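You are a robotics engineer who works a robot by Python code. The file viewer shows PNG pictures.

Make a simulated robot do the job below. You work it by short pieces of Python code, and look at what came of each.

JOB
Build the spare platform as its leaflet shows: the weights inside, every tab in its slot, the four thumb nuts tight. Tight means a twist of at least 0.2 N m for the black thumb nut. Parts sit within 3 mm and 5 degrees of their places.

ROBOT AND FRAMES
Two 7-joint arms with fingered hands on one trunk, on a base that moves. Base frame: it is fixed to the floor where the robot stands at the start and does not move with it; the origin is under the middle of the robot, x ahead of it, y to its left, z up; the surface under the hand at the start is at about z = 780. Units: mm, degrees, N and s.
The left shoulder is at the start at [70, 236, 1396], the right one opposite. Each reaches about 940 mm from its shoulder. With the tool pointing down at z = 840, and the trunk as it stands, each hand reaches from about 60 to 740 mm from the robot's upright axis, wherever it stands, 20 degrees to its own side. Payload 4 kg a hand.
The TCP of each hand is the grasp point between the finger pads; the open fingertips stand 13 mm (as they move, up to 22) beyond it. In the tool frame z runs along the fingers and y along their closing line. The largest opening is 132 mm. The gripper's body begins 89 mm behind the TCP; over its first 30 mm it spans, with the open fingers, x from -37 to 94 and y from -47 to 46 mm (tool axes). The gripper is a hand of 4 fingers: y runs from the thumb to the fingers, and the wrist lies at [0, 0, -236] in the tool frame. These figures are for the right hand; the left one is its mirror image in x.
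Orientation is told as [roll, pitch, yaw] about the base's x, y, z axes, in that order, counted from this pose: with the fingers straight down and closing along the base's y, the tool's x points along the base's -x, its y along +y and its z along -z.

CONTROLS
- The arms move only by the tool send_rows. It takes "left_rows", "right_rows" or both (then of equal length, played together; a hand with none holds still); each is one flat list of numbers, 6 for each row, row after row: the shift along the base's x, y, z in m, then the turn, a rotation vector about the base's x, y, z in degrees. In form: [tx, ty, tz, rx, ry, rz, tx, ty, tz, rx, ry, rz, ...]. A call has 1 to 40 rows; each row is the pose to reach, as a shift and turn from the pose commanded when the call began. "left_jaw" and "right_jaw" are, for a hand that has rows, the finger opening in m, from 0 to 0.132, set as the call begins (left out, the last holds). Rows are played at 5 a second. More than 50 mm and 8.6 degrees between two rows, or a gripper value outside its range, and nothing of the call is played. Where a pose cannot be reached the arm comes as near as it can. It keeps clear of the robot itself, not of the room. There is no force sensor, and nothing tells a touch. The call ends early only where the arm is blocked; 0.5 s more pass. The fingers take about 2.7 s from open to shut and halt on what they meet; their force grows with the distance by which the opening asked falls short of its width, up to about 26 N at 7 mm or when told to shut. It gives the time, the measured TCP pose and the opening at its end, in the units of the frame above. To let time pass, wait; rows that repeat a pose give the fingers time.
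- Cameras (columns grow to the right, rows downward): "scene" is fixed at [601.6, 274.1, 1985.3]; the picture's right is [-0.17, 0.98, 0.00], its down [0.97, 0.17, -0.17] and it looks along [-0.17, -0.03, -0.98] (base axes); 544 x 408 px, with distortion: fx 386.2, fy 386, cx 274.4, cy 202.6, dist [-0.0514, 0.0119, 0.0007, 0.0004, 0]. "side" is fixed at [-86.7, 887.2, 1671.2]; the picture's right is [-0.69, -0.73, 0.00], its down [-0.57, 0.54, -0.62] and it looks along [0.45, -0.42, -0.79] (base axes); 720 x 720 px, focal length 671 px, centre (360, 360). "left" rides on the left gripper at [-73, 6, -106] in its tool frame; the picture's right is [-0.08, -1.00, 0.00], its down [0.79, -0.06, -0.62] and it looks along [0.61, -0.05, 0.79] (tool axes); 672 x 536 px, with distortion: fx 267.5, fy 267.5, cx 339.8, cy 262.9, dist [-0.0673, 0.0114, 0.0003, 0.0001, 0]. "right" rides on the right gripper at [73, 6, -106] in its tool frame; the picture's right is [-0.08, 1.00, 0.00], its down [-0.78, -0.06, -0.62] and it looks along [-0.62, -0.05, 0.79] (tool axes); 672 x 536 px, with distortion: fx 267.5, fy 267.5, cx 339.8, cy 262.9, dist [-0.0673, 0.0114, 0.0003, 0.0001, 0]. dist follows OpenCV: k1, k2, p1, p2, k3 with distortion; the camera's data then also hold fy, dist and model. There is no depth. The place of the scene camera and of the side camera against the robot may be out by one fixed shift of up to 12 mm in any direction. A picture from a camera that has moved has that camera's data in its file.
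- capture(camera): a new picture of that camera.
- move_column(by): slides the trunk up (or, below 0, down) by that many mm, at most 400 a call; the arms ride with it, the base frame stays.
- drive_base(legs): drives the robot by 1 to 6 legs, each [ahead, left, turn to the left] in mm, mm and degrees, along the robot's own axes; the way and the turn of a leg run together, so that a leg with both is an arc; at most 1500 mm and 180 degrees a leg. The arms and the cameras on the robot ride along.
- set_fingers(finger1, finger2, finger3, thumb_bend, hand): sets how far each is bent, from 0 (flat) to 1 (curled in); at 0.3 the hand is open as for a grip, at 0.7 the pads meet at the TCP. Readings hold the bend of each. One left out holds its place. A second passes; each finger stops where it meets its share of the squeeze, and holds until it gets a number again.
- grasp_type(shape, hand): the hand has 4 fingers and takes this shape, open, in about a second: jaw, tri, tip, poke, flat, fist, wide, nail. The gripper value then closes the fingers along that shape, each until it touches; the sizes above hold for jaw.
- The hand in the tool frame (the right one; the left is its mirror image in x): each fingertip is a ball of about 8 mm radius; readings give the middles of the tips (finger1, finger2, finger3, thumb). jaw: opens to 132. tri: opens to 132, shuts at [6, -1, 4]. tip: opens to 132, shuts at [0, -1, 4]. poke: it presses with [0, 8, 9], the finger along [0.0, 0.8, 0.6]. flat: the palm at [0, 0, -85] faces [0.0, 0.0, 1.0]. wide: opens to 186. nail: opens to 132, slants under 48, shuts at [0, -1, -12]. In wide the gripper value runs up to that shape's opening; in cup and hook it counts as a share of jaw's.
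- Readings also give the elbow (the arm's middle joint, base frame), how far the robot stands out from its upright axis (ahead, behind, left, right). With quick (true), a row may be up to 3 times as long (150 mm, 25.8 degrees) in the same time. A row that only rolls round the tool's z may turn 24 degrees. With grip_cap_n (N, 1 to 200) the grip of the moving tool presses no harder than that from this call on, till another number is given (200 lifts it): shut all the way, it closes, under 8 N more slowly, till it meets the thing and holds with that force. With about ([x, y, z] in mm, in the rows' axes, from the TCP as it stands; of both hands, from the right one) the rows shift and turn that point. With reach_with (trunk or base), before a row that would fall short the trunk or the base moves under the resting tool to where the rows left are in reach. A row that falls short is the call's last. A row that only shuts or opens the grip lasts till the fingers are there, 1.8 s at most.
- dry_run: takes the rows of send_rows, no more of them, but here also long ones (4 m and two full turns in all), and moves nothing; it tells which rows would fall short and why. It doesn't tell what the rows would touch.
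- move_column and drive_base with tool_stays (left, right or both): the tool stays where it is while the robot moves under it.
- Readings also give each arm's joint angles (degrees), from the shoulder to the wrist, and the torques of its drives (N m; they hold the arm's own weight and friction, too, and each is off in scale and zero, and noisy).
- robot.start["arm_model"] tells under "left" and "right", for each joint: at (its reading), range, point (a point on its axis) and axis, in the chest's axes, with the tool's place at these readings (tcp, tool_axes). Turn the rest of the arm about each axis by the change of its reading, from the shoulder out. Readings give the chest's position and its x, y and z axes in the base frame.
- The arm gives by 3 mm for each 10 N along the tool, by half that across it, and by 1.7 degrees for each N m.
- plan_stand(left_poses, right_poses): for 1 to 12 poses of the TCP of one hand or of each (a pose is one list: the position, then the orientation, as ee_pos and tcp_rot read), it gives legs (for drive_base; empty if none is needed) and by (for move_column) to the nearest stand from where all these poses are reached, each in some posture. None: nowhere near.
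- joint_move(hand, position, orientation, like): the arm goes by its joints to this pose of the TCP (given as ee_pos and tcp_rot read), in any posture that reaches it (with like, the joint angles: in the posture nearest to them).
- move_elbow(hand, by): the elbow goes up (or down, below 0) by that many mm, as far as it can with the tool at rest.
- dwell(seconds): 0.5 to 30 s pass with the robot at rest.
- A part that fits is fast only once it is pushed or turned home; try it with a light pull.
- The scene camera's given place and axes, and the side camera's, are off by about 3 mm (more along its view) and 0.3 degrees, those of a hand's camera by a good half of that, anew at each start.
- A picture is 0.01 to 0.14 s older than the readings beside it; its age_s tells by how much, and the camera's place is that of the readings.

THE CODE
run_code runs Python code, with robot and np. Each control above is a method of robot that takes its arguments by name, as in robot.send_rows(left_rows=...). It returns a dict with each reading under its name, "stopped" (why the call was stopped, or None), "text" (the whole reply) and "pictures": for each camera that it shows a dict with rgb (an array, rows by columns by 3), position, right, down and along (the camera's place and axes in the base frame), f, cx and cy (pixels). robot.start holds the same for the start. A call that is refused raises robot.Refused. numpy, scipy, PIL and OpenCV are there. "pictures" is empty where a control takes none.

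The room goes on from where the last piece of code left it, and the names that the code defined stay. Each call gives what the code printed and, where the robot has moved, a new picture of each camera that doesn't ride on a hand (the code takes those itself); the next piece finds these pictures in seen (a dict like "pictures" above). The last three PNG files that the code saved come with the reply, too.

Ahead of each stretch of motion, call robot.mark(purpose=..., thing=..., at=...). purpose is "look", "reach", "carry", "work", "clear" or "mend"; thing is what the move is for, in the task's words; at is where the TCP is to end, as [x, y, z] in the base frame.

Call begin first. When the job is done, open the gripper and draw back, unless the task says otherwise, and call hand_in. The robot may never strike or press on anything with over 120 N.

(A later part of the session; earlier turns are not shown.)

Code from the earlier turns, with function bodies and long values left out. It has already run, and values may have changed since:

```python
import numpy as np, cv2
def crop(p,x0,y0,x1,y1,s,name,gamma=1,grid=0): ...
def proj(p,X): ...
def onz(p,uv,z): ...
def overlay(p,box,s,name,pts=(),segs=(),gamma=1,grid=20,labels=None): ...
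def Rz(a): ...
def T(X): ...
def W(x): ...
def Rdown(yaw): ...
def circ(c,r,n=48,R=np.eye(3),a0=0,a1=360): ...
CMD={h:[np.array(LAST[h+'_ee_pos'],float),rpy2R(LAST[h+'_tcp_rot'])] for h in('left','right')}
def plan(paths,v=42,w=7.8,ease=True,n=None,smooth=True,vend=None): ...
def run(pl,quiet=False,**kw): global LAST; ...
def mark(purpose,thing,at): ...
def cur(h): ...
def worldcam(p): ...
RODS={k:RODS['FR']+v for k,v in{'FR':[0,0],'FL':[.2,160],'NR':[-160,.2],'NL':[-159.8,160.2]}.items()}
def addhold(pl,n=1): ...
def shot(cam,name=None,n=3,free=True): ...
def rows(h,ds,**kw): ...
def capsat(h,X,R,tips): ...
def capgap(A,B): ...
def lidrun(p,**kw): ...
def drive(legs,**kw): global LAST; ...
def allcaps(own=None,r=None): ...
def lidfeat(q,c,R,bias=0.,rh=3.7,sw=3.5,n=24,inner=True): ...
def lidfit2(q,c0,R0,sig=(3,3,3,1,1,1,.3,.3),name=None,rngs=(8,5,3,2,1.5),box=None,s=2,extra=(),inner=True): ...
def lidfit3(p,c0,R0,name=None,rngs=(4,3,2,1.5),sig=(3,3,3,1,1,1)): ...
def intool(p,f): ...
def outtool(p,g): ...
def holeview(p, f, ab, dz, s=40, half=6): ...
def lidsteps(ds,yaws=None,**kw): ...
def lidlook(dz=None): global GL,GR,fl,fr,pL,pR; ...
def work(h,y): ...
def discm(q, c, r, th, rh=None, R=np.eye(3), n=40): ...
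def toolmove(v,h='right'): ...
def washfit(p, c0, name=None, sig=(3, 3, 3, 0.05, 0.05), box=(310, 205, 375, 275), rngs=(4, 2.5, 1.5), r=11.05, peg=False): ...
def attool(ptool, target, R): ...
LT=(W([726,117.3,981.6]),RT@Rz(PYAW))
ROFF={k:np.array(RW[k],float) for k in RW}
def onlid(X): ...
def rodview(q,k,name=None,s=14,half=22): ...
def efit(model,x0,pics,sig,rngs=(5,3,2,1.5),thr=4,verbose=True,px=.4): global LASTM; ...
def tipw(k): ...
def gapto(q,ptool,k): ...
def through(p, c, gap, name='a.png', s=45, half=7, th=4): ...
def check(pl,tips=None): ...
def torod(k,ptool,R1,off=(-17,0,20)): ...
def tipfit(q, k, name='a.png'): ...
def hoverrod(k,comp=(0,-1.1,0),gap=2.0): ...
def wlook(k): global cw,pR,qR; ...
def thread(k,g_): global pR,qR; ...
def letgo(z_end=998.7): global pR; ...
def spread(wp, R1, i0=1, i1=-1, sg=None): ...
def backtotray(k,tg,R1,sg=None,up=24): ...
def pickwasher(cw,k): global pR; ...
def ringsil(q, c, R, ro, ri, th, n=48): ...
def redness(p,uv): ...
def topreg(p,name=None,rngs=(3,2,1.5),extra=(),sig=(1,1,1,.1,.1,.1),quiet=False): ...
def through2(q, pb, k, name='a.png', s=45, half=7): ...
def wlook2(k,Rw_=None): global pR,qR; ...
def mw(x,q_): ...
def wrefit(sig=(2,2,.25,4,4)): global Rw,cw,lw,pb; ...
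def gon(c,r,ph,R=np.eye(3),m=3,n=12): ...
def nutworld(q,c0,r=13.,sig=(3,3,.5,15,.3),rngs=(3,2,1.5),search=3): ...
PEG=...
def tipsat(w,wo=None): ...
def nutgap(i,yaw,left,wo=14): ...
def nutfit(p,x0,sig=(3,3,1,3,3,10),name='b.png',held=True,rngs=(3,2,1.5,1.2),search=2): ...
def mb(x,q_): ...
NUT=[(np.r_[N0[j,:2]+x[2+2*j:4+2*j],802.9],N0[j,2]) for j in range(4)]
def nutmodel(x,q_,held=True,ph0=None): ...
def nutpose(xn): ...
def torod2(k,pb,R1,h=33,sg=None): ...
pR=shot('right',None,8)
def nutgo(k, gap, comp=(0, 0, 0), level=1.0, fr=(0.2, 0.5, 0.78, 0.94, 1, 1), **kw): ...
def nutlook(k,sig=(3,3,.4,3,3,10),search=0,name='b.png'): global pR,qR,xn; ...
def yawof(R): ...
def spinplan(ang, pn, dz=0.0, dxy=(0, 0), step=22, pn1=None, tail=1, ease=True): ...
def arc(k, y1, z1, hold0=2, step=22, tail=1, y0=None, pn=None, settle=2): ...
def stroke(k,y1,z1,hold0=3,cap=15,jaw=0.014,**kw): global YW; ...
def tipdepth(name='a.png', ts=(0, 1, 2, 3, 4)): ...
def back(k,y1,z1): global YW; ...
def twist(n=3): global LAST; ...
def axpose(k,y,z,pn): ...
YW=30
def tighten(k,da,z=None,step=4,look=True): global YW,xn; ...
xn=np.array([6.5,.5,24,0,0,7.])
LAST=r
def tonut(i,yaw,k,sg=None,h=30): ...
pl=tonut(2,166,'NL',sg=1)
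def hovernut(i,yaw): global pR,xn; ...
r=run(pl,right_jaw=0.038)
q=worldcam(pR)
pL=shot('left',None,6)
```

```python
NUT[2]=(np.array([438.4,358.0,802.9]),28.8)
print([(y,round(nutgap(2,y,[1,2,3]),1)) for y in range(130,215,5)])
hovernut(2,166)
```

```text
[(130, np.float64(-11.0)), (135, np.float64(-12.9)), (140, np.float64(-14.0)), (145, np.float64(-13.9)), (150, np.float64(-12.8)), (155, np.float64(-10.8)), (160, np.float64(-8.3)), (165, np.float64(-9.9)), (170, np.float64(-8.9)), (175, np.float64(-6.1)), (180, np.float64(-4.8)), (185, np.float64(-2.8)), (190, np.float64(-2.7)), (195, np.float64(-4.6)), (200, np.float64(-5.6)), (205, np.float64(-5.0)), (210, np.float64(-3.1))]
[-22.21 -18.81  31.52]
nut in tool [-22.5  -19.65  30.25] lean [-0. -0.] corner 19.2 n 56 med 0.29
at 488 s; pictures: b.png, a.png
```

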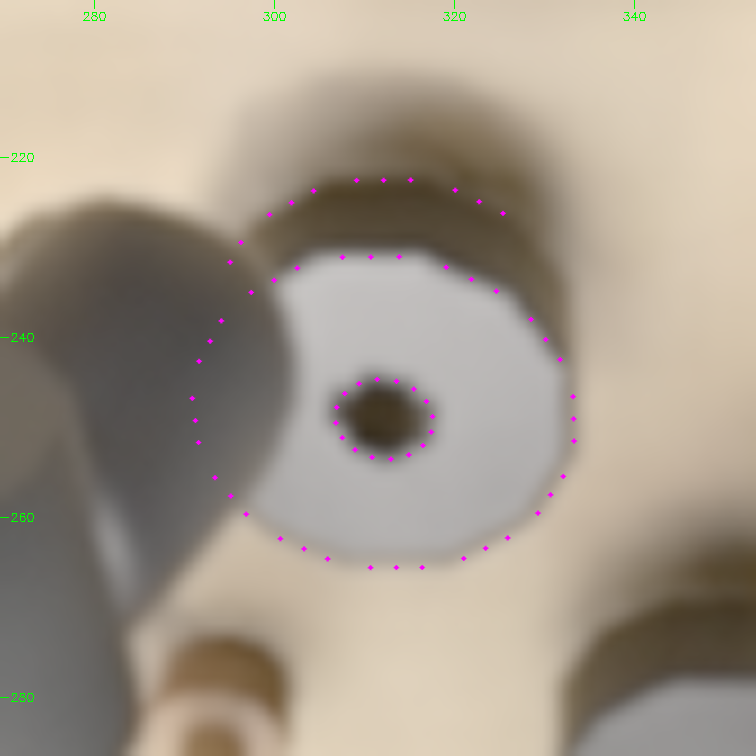

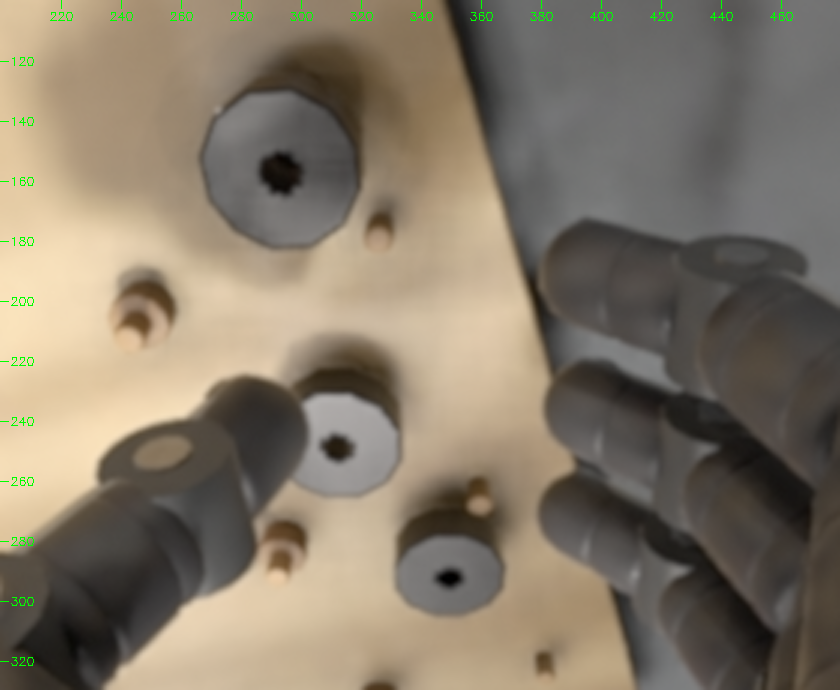

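```python
def nutgap(i,yaw,left,wo=6,op=36,off=(0,0)):
    c_=NUT[i][0]; ob=PEG+[(W(NUT[j][0]*[1,1,0]+[0,0,795]),W(NUT[j][0]*[1,1,0]+[0,0,797]),13.5) for j in left if j!=i]; R=Rdown(yaw)
    return min(capgap(ob,capsat('right',W(c_+[0,0,2.5])-R@[*off,0],R,tipsat(*w))[:12]) for w in[(op,),(26,),(26,14),(26,wo)])
for i,left in[(1,[1,2,3]),(2,[1,2,3]),(3,[1,2,3]),(2,[2,3]),(2,[1,2]),(2,[2]),(3,[3]),(3,[1,3]),(1,[1])]:
    g=[(y,round(float(nutgap(i,y,left)),1)) for y in range(-60,256,5)]; print(i,left,[t for t in g if t[1]>1])
```

```text
1 [1, 2, 3] [(135, 2.1)]
2 [1, 2, 3] [(-35, 2.8), (-30, 1.5), (245, 2.1), (250, 1.2)]
3 [1, 2, 3] [(5, 2.3), (10, 4.8), (15, 3.1), (20, 1.9), (215, 1.3), (230, 1.9), (235, 3.8), (240, 6.2), (245, 6.9), (250, 6.0), (255, 4.4)]
2 [2, 3] [(-35, 2.8), (-30, 1.5), (30, 3.0), (35, 1.3), (110, 1.1), (145, 2.0), (245, 2.1), (250, 1.2)]
2 [1, 2] [(-35, 2.8), (-30, 1.5), (220, 1.7), (225, 1.1), (230, 1.2), (235, 1.8), (240, 1.6), (245, 2.2), (250, 3.0)]
2 [2] [(-35, 2.8), (-30, 1.5), (30, 3.0), (35, 1.3), (110, 1.1), (145, 2.0), (220, 1.7), (225, 1.1), (230, 1.2), (235, 1.8), (240, 1.6), (245, 2.2), (250, 3.0)]
3 [3] [(5, 2.3), (10, 4.8), (15, 3.1), (20, 1.9), (25, 1.3), (215, 1.3), (230, 1.9), (235, 3.8), (240, 6.2), (245, 7.8), (250, 6.1), (255, 4.4)]
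3 [1, 3] [(5, 2.3), (10, 4.8), (15, 3.1), (20, 1.9), (25, 1.3), (215, 1.3), (230, 1.9), (235, 3.8), (240, 6.2), (245, 7.8), (250, 6.1), (255, 4.4)]
1 [1] [(-35, 2.9), (-5, 1.8), (0, 1.6), (85, 1.8), (90, 3.3), (95, 4.8), (100, 6.3), (105, 7.8), (110, 9.2), (115, 8.1), (120, 6.5), (125, 5.0), (130, 3.5), (135, 2.1)]
at 488 s; pictures: none, as the robot has not moved
```

```python
NUT[3]=(np.array([493.1,345.9,802.9]),29.3); Rn=Rdown(244.3)
tg=attool([.8,0,0],NUT[3][0]+[0,0,28],Rn)-[-.8,3.2,0]
pl=addhold(plan({'right':[(tg,Rn)]}),1); check(pl)
mark('reach','black thumb nut',NUT[3][0]+[0,0,2])
r=run(pl); print(r['right_fingertips']); hovernut(3,244.3)
```

```text
14 every row is in reach leaflet 110 box/rods [60, 65, 72, 81, 92, 102, 100, 98, 96, 94, 93, 91, 91, 91]
right t 490.7 at [491.65 345.87 830.3 ] err [-1.91  3.89 -0.6 ] [-0.27  0.35 -0.5 ] w 37.5
    q [74.2, 6.2, -127.5, 78.8, -49.1, -8.3, -149.3] tau [18.8, 1.02, 5.78, 2.29, -0.07, -0.07, 0.02] elb [ 512.  137. 1334.]
[[23.1, 25.5, 4.5], [0.3, 26.5, 4.2], [-22.7, 26.5, 4.8], [0.3, -28.8, 4.4]]
[-0.82  1.16 28.24]
nut in tool [-0.53 -0.01 27.53] lean [-0. -0.] corner 3.8 n 62 med 0.19
at 491 s; pictures: scene, side, b.png, a.png
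```

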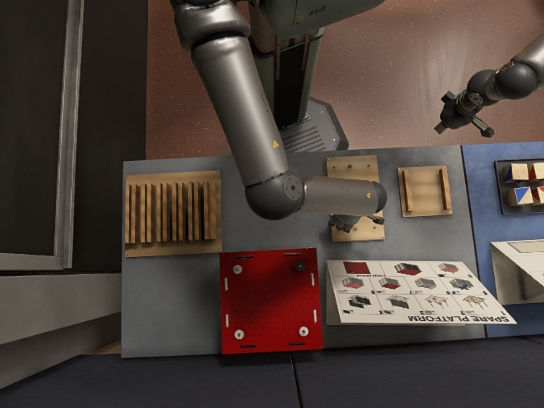

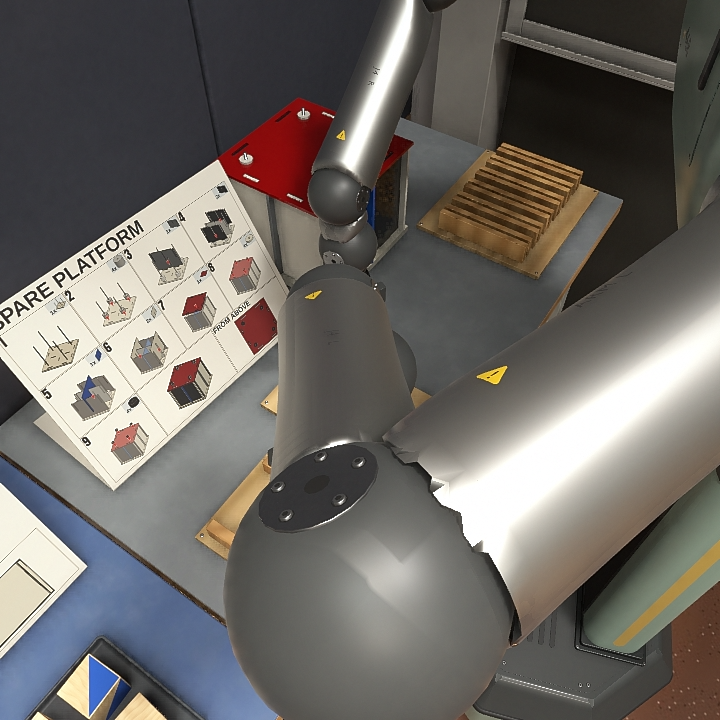

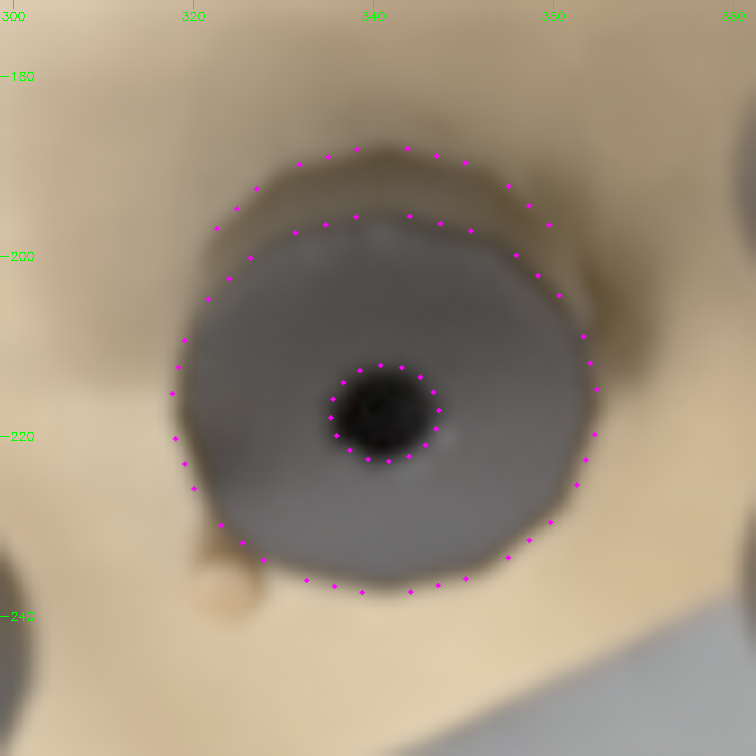

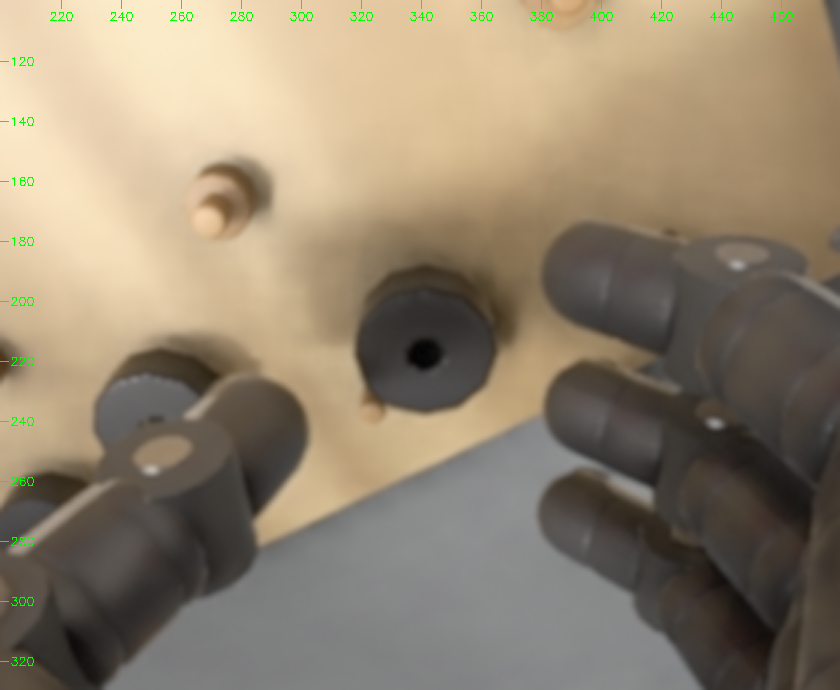

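```python
def downto(dyaw=0,tgt=(0,.3,2.4),comp=(0,0,0)):
    global pR,xn
    X0,R0=CMD['right']; d=W(toolmove(xn[:3]-np.array(tgt))+comp); fs=[(.6,.2),(1,.5),(1,.78),(1,.94),(1,1),(1,1)]
    r=run({'right':(np.array([X0+d*[a,a,b] for a,b in fs]),np.array([Rz(dyaw*min(1,b*1.5))@R0 for a,b in fs]))})
    pR=shot('right',None,8); xn=nutfit(pR,[*tgt,0,0,xn[5]+dyaw],sig=(3,3,.6,.05,.05,10),held=False); print(T(pR['tcp']))
downto(7)
```

```text
right t 492.0 at [492.86 343.54 805.7 ] err [-0.18  1.91 -0.07] [-0.28  0.1  -0.2 ] w 37.5
    q [72.1, 3.9, -130.7, 74.3, -45.6, -7.1, -157.3] tau [18.55, -0.13, 5.39, 2.02, 0.04, 0.0, 0.01] elb [ 507.  147. 1322.]
nut in tool [-0.11 -0.6   1.65] lean [ 0. -0.] corner 12.2 n 61 med 0.16
[493.1  345.04 805.04]
at 492 s; pictures: scene, side, b.png
```

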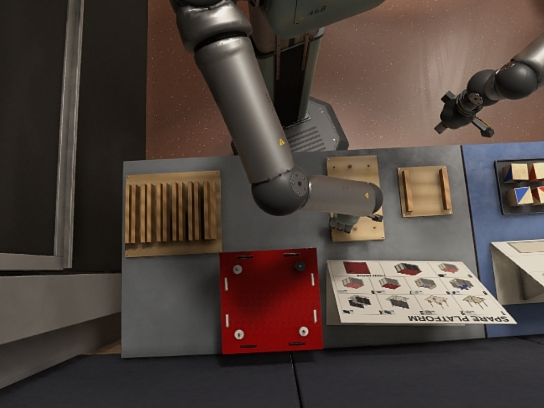

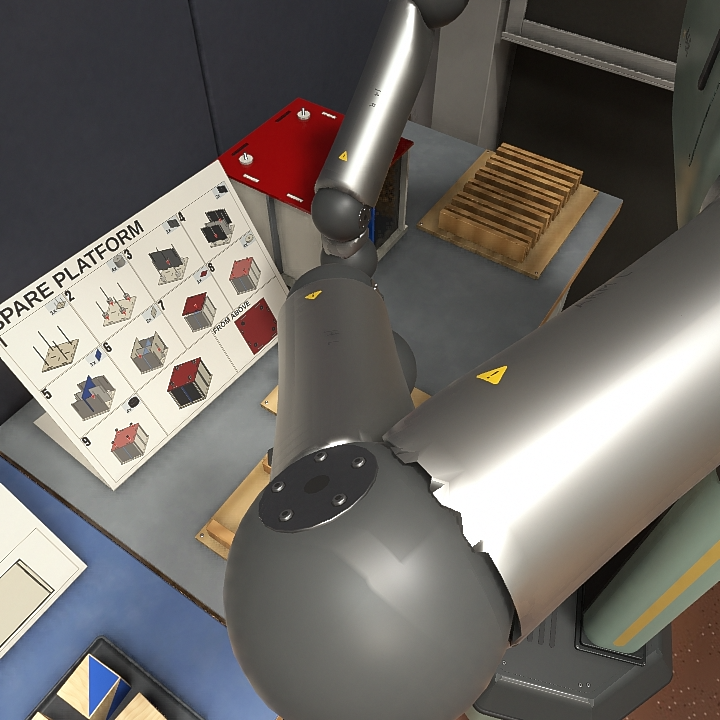

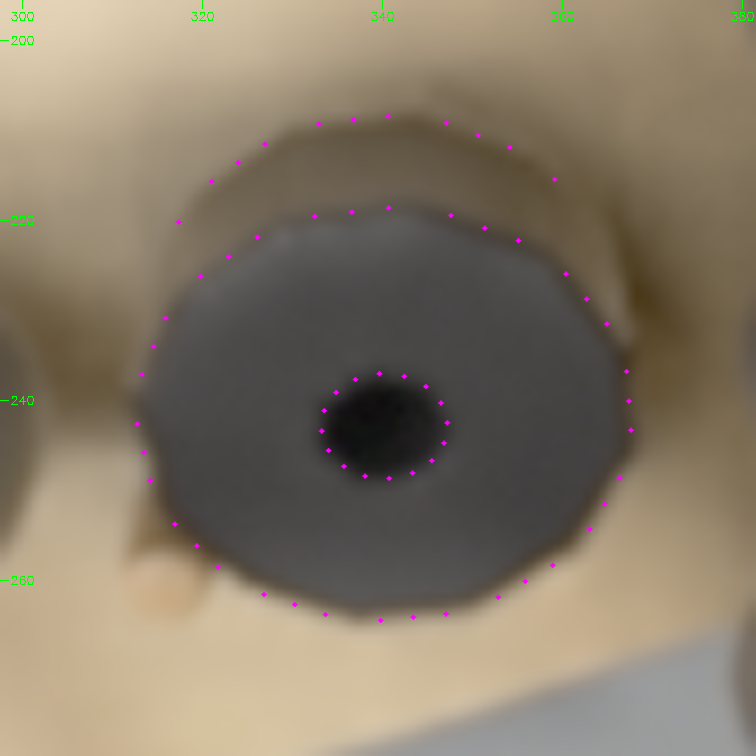

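```python
def liftnut(k,d=(0,0,0)):
    global pR,xn
    d=np.array(d,float); r=rows('right',[d]*4,right_jaw=0.014,grip_cap_n=15); print(r['right_fingertips'])
    mark('carry','black thumb nut',np.r_[RODS[k],1006])
    r=rows('right',[(0,0,2),(0,0,6),(0,0,13),(0,0,22),(0,0,30)]); print(r['right_fingertips'])
    pR=shot('right',None,8); xn=nutfit(pR,np.r_[0,1.5,xn[2]-.3,2,0,xn[5]],sig=(3,3,.5,5,5,10))
liftnut('NR')
```

```text
right t 493.8 at [492.61 343.81 806.1 ] err [-0.43  2.17  0.33] [-0.28  0.1  -0.2 ] w 16.4
    q [72.1, 3.9, -130.7, 74.3, -45.6, -7.1, -157.2] tau [18.76, 0.6, 5.52, 2.81, -0.07, -0.07, -0.02] elb [ 507.  147. 1322.]
[[23.1, 9.2, 2.2], [0.0, 23.1, 6.1], [-22.8, 7.9, 2.6], [0.5, -14.3, 2.6]]
right t 495.3 at [491.53 345.8  835.2 ] err [-1.52  4.16 -0.57] [-0.28  0.1  -0.2 ] w 15.8
    q [75.7, 5.7, -129.2, 80.2, -48.0, -7.7, -154.8] tau [18.83, -0.05, 5.92, 1.98, -0.15, 0.05, 0.0] elb [ 514.  138. 1341.]
[[23.4, 12.2, 3.5], [-0.7, 20.7, 5.9], [-22.9, 9.7, 4.3], [0.2, -16.4, 3.2]]
nut in tool [-0.23  2.91  1.82] lean [ 3.8 -0.6] corner 10.0 n 46 med 0.15
at 495 s; pictures: scene, side, b.png
```

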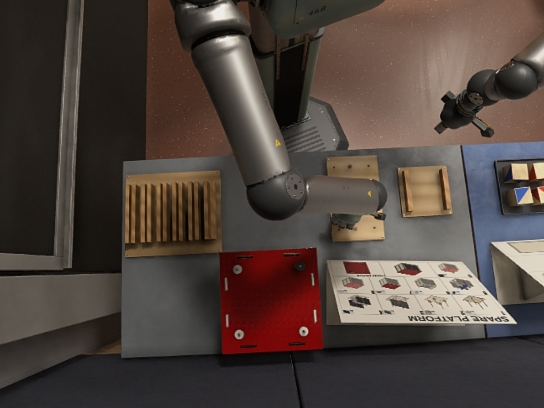

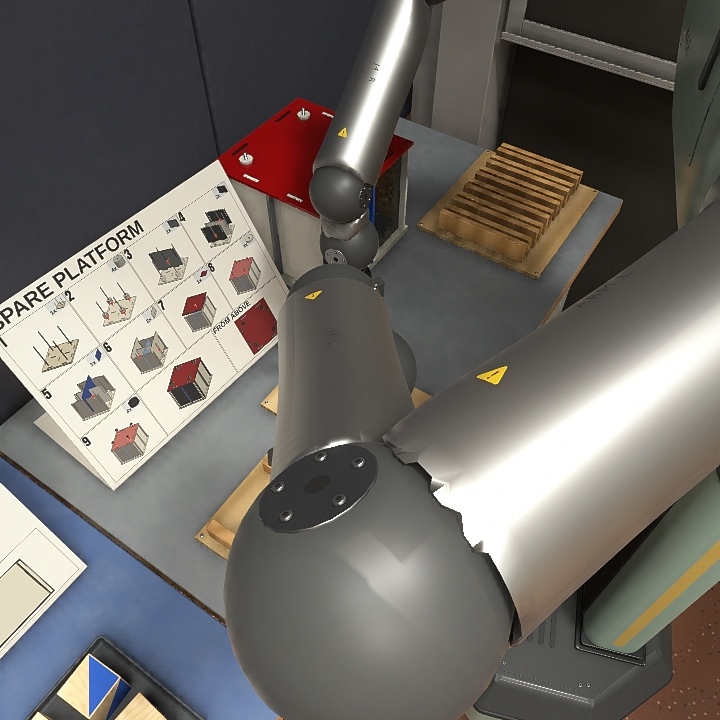

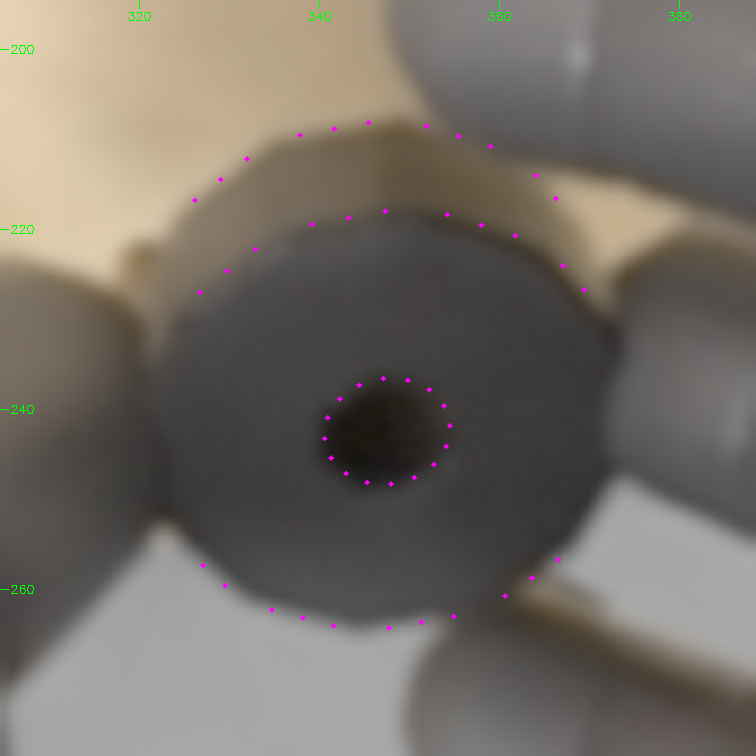

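```python
xn=np.array([-.2,1.3,1.8,1,-.5,10.]); Rw,pb=nutpose(xn); R1=Rdown(205)
pl=torod2('NR',pb,R1); check(pl)
r=run(pl); print(r['right_fingertips'])
pR=shot('right',None,8); xn=nutfit(pR,xn,sig=(3,3,.4,4,4,10),search=1); qR=topreg(pR,'c.png'); rodview(qR,'NR','a.png',16)
Rw,pb=nutpose(xn); print('to go',gapto(qR,pb,'NR'),'axis',np.degrees(T(qR['Rt']@Rw[:,2])[:2]))
```

```text
15 every row is in reach leaflet 124 box/rods [90, 86, 69, 56, 54, 54, 57, 56, 54, 54, 53, 37, 34, 36, 36]
right t 498.8 at [ 645.1    39.56 1048.1 ] err [-1.58  3.5   0.4 ] [ 0.06  0.36 -0.3 ] w 16.2
    q [103.3, 59.6, -123.6, 101.9, -67.0, 2.3, -144.3] tau [16.27, -1.79, 7.35, 1.12, -0.01, -0.02, 0.08] elb [ 480. -169. 1472.]
[[22.8, 14.8, 3.8], [-0.4, 19.8, 4.7], [-23.7, 12.6, 4.2], [-0.4, -18.1, 4.1]]
nut in tool [-0.07  1.76  1.56] lean [1.7 1.3] corner 10.6 n 43 med 0.19
reg [-0.88 -1.    0.55 -0.06  0.02 -0.14] n 95 med 0.13 tcp [ 645.14   39.56 1048.23]
to go [  0.29  -0.48 -33.77] axis [0.16 2.12]
at 499 s; pictures: scene, side, b.png, c.png, a.png
```

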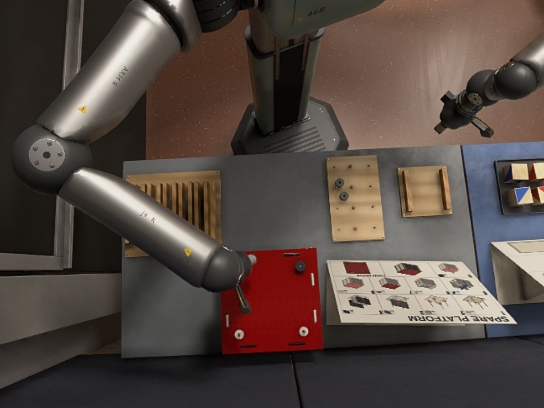

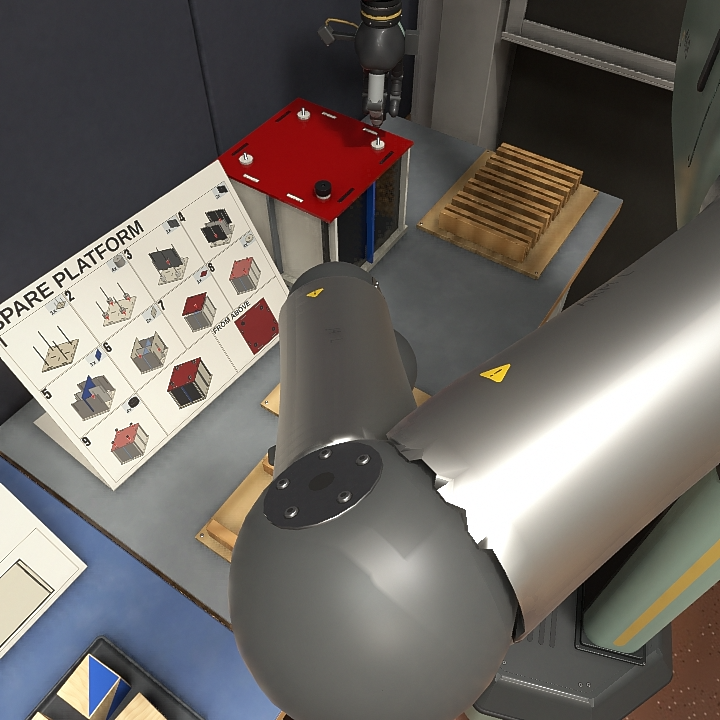

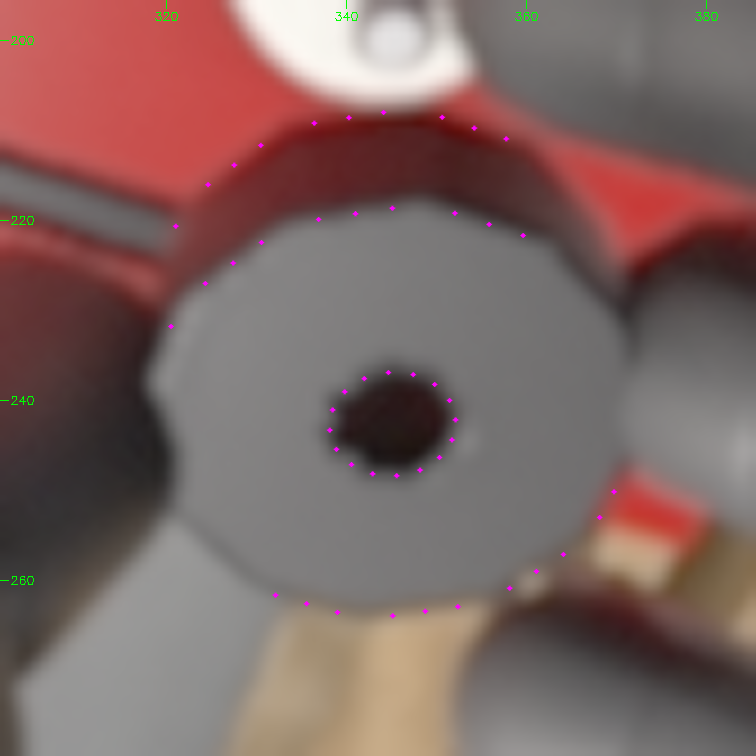

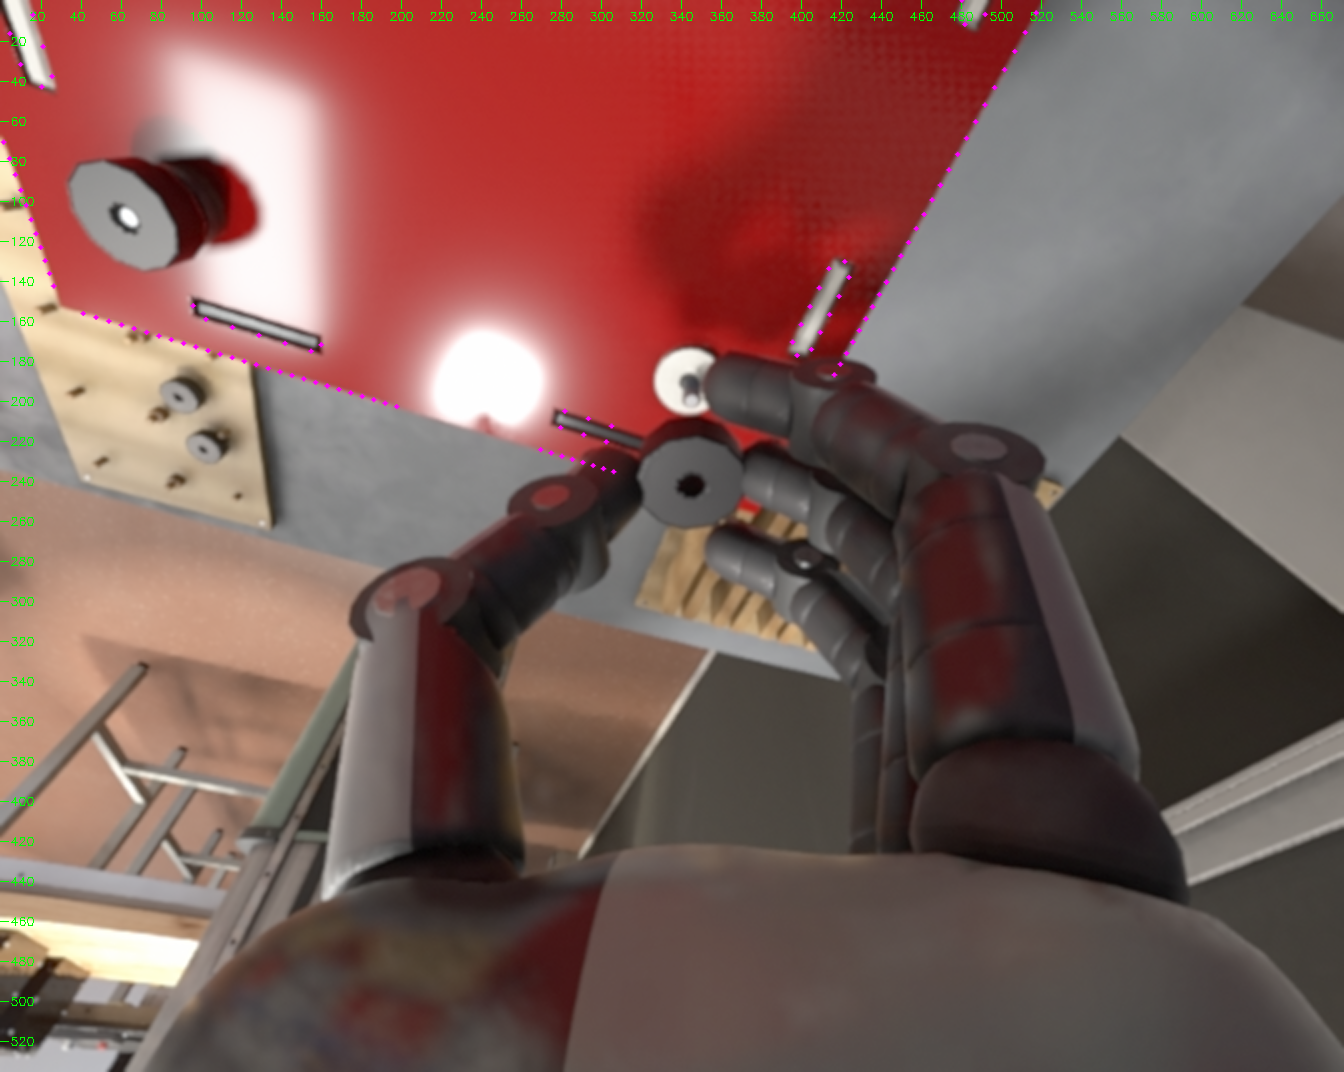

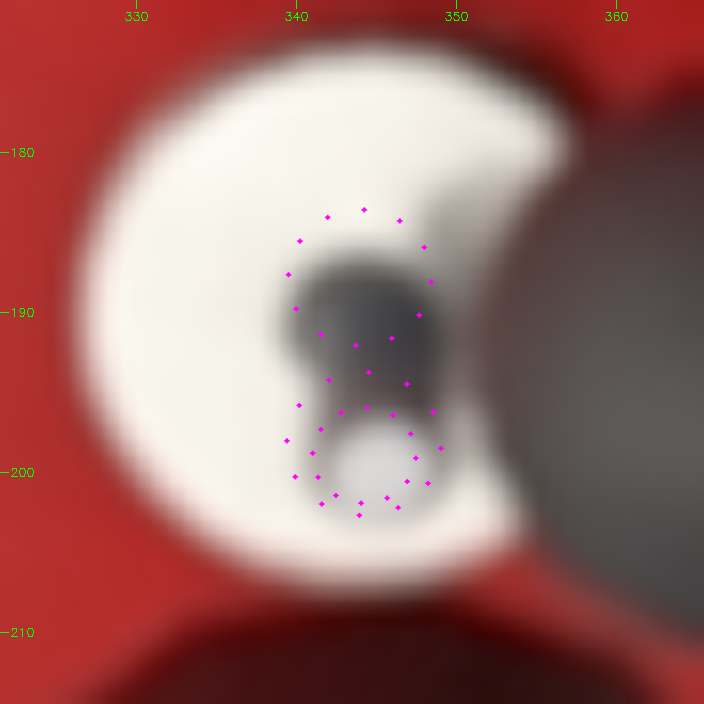

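```python
b_=LT[0]+LT[1]@[*ROFF['NL'],0]; up=LT[1][:,2]
overlay(qR,(20,60,140,150),8,'c.png',pts=proj(qR,np.vstack([circ(b_+up*18.2,13.3,24)[0],circ(b_+up*8.2,13.3,24,a0=180,a1=360)[0],circ(b_+up*4,11,16,a0=180,a1=360)[0],circ(b_,11,16,a0=180,a1=360)[0]])),gamma=.6)
ROFF['NR']=np.array([-79.9,-80.1])
nutgo('NR',2.5,comp=(0,-.4,0)); g_=nutlook('NR')
def washercheck(k,name='a.png'):
    base=LT[0]+LT[1]@[*ROFF[k],4]; overlay(qR,(305,175,375,245),11,name,pts=proj(qR,circ(base,11.05,60)[0]),gamma=.7)
washercheck('NR')
```

```text
move [  0.19  -1.58 -31.27] level [-2.1  0.2  0. ]
right t 500.5 at [ 645.59   38.12 1015.4 ] err [-1.32  3.06 -0.98] [ 0.16  0.03 -0.19] w 14.2
    q [99.2, 56.9, -124.5, 99.5, -64.5, -0.4, -143.9] tau [16.64, 0.1, 7.13, 1.84, -0.14, 0.05, -0.02] elb [ 492. -151. 1460.]
nut in tool [0.05 2.27 1.62] lean [2.2 1.9] corner 9.3 n 46 med 0.18
reg [-0.41 -1.07  0.32 -0.15  0.04 -0.14] n 71 med 0.11 tcp [ 645.89   37.73 1016.13]
to go [-1.01  1.5  -1.69] axis [0.7 0.6] [[22.5, 12.9, 4.3], [0.3, 20.2, 6.5], [-23.4, 9.5, 3.7], [-0.1, -16.8, 3.5]]
at 500 s; pictures: scene, side, c.png, b.png, a.png
```

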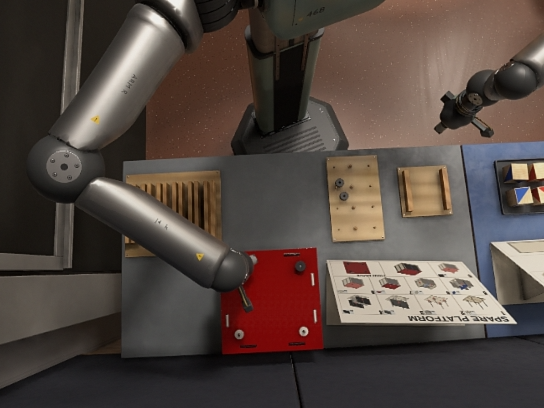

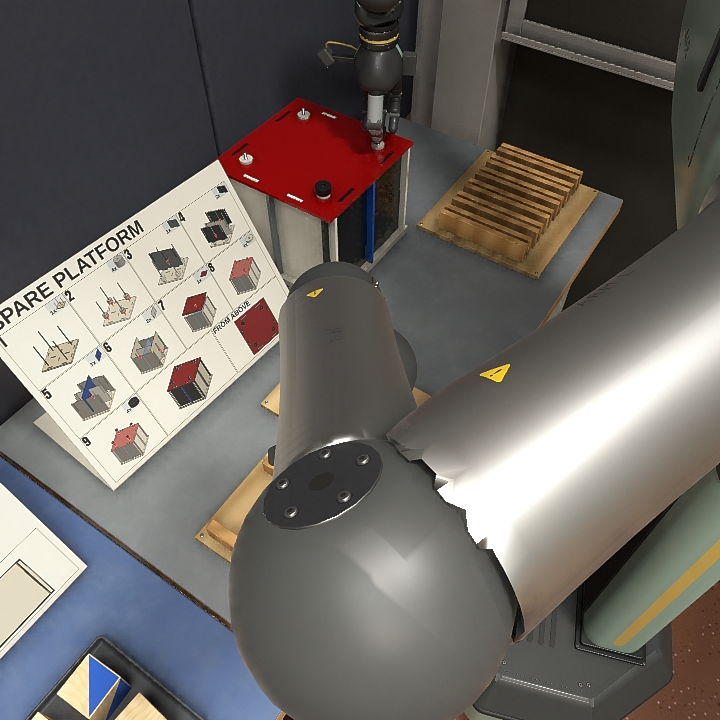

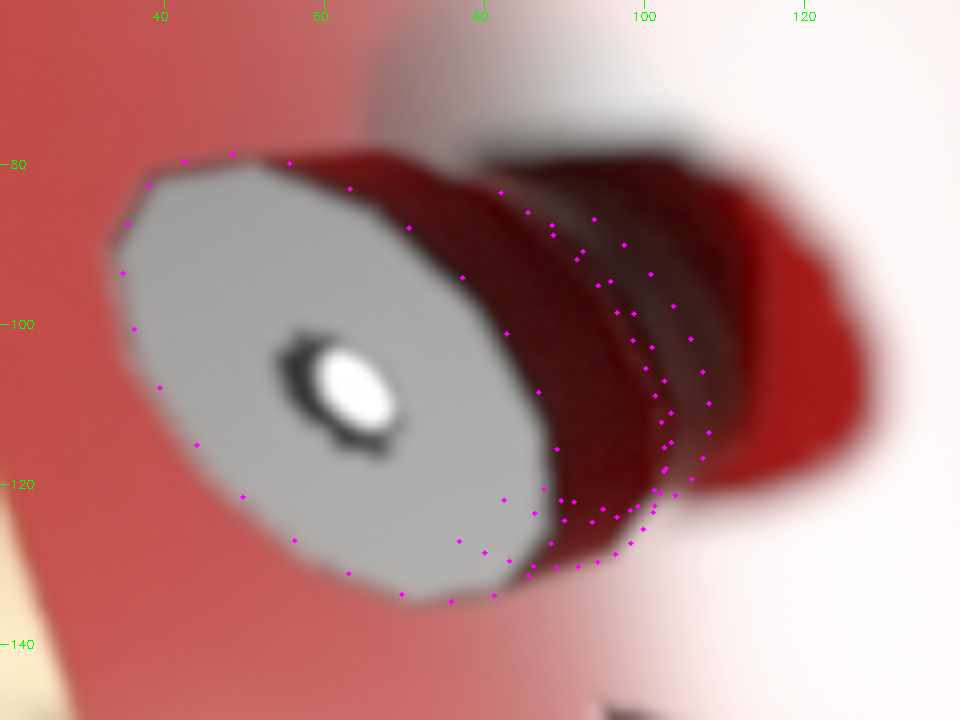

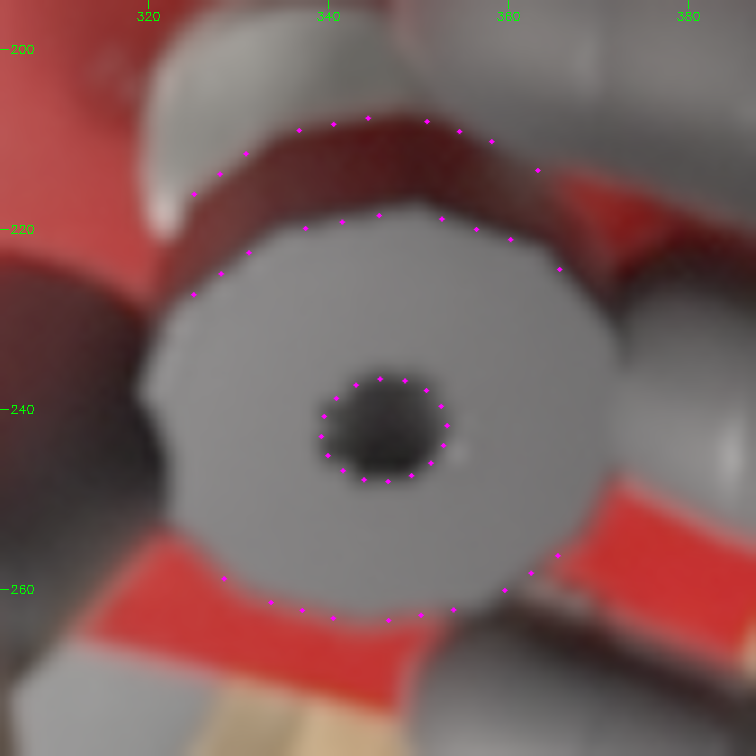

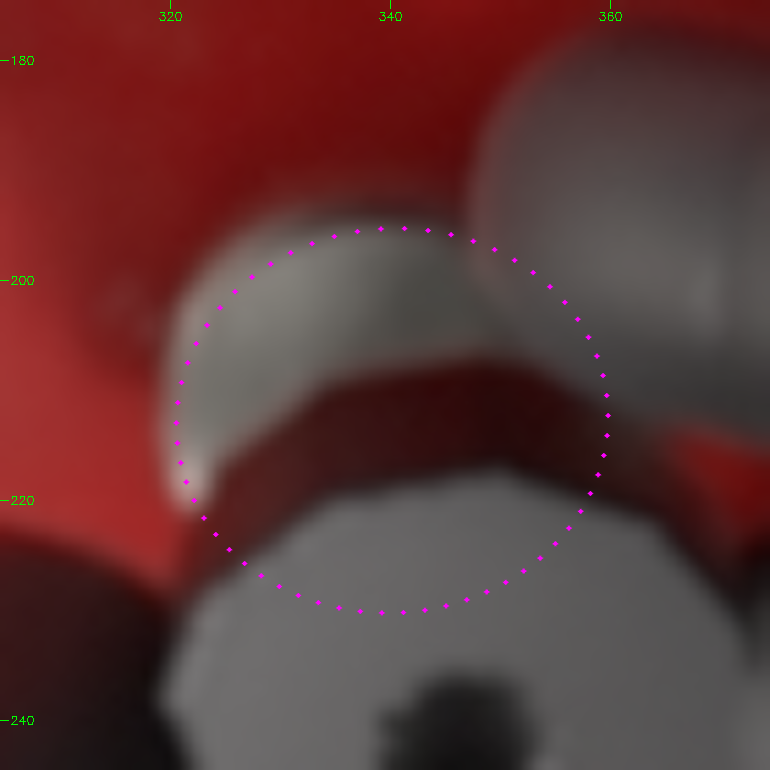

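```python
d=np.array([-.7,1.15,0]); rows('right',[d*.6,d,d]); g_=nutlook('NR'); washercheck('NR')
```

```text
right t 501.2 at [ 646.01   40.89 1016.  ] err [-0.2   4.69 -0.38] [ 0.16  0.03 -0.29] w 15.4
    q [99.2, 56.8, -124.4, 99.4, -64.5, -0.3, -143.8] tau [16.16, -0.32, 7.07, 0.71, -0.15, -0.07, -0.04] elb [ 494. -153. 1456.]
nut in tool [0.04 2.   1.78] lean [2.  1.8] corner 9.0 n 47 med 0.22
reg [ 0.06  0.32 -0.31 -0.08  0.03 -0.14] n 47 med 0.18 tcp [ 646.27   41.07 1016.27]
to go [-1.26 -2.06 -1.66] axis [0.6 0.5] [[22.7, 14.2, 4.3], [0.3, 20.2, 6.5], [-22.7, 11.6, 5.2], [-1.5, -17.3, 3.4]]
at 501 s; pictures: scene, side, b.png, a.png
```

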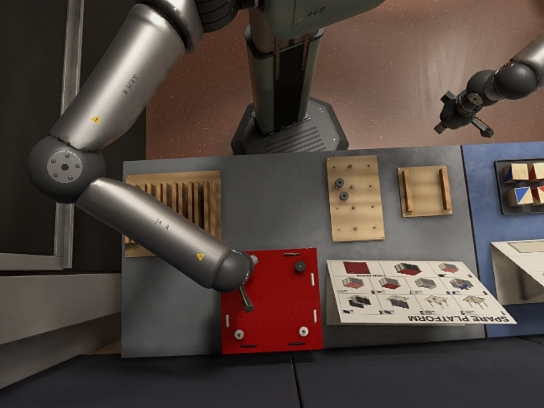

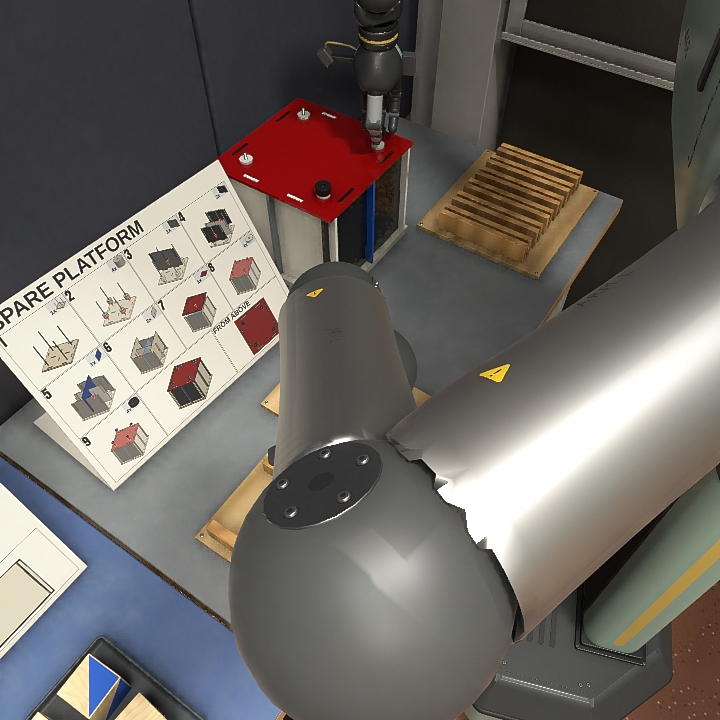

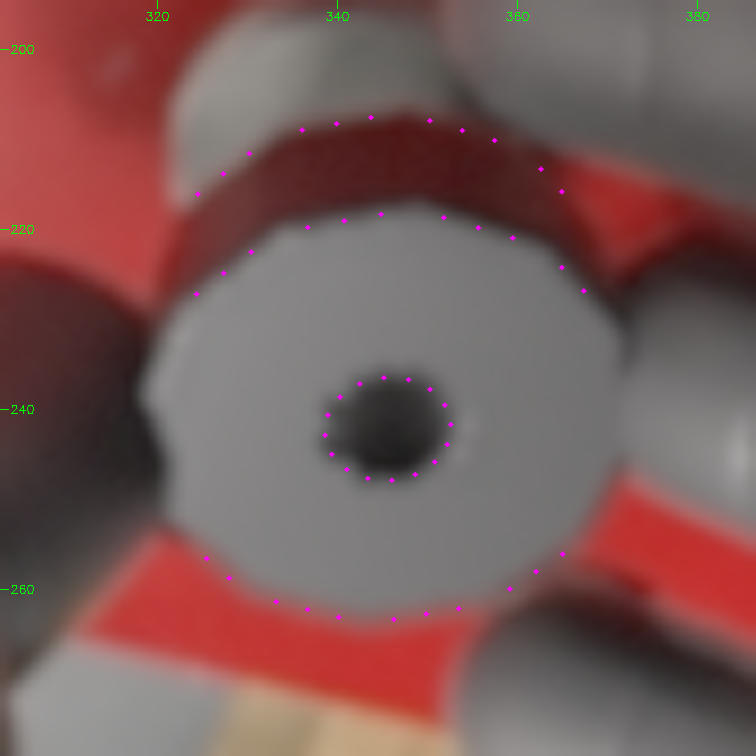

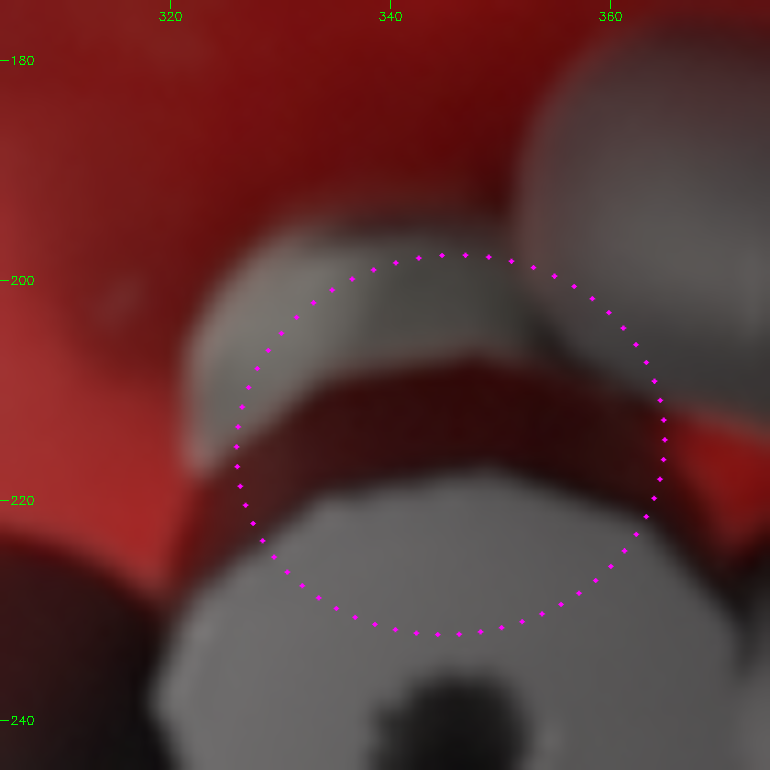

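```python
_topreg=topreg
def topreg(p,name=None,rngs=(5,4,3,2,1.5),**kw): return _topreg(p,name,rngs=rngs,**kw)
qR=topreg(pR,rngs=(7,5,4,3,2,1.5)); print(gapto(qR,nutpose(xn)[1],'NR')); washercheck('NR')
```

```text
reg [-0.02 -1.64 -0.34 -0.15  0.03 -0.14] n 67 med 0.11 tcp [ 646.2    38.98 1016.28]
[-1.18  0.05 -1.67]
at 501 s; pictures: a.png
```

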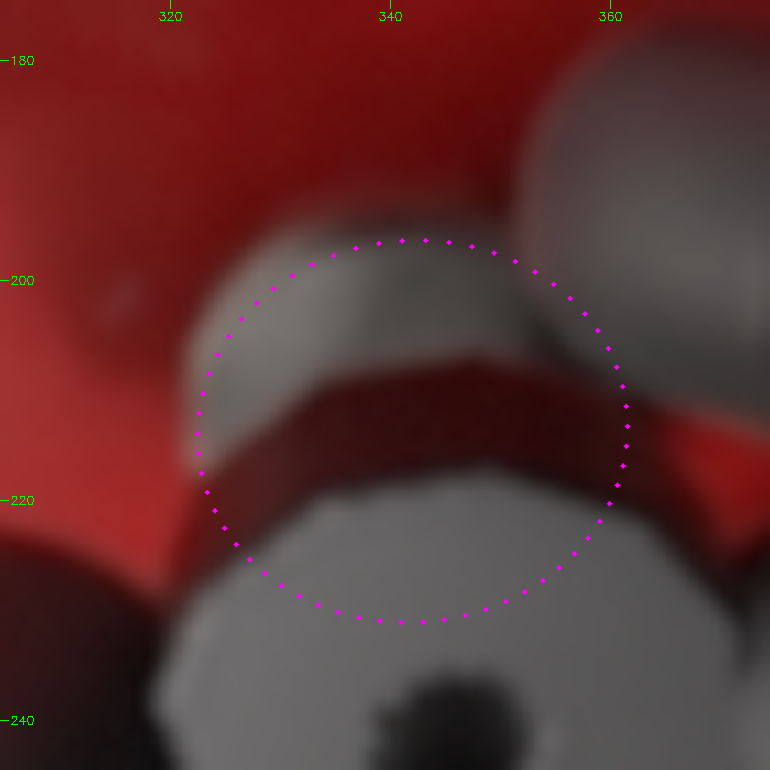

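```python
def topreg(p,name=None,rngs=(6,4.5,3,2,1.5),**kw): return _topreg(p,name,rngs=rngs,**kw)
d=np.array([-.7,0,0])
rows('right',[d+[0,0,-.5],d+[0,0,-1.6],d+[0,0,-3],d+[0,0,-4.5],d+[0,0,-5.7]]); g_=nutlook('NR')
```

```text
right t 502.7 at [ 643.95   39.93 1010.7 ] err [-1.56  3.72  0.02] [ 0.16  0.03 -0.29] w 15.5
    q [98.4, 56.5, -124.5, 99.2, -63.9, -0.7, -143.7] tau [16.94, -0.56, 6.79, 1.5, -0.03, 0.08, -0.01] elb [ 493. -152. 1460.]
nut in tool [-0.07  2.29  1.82] lean [3.2 1.1] corner 8.6 n 45 med 0.22
reg [-0.26 -0.72 -0.29 -0.15  0.05 -0.14] n 69 med 0.12 tcp [ 644.88   39.8  1010.72]
to go [ 0.41 -0.66  3.92] axis [-0.6  1.2] [[22.2, 13.3, 3.6], [-0.2, 21.3, 6.7], [-22.7, 10.4, 5.3], [-1.5, -17.3, 3.4]]
at 503 s; pictures: scene, side, b.png
```

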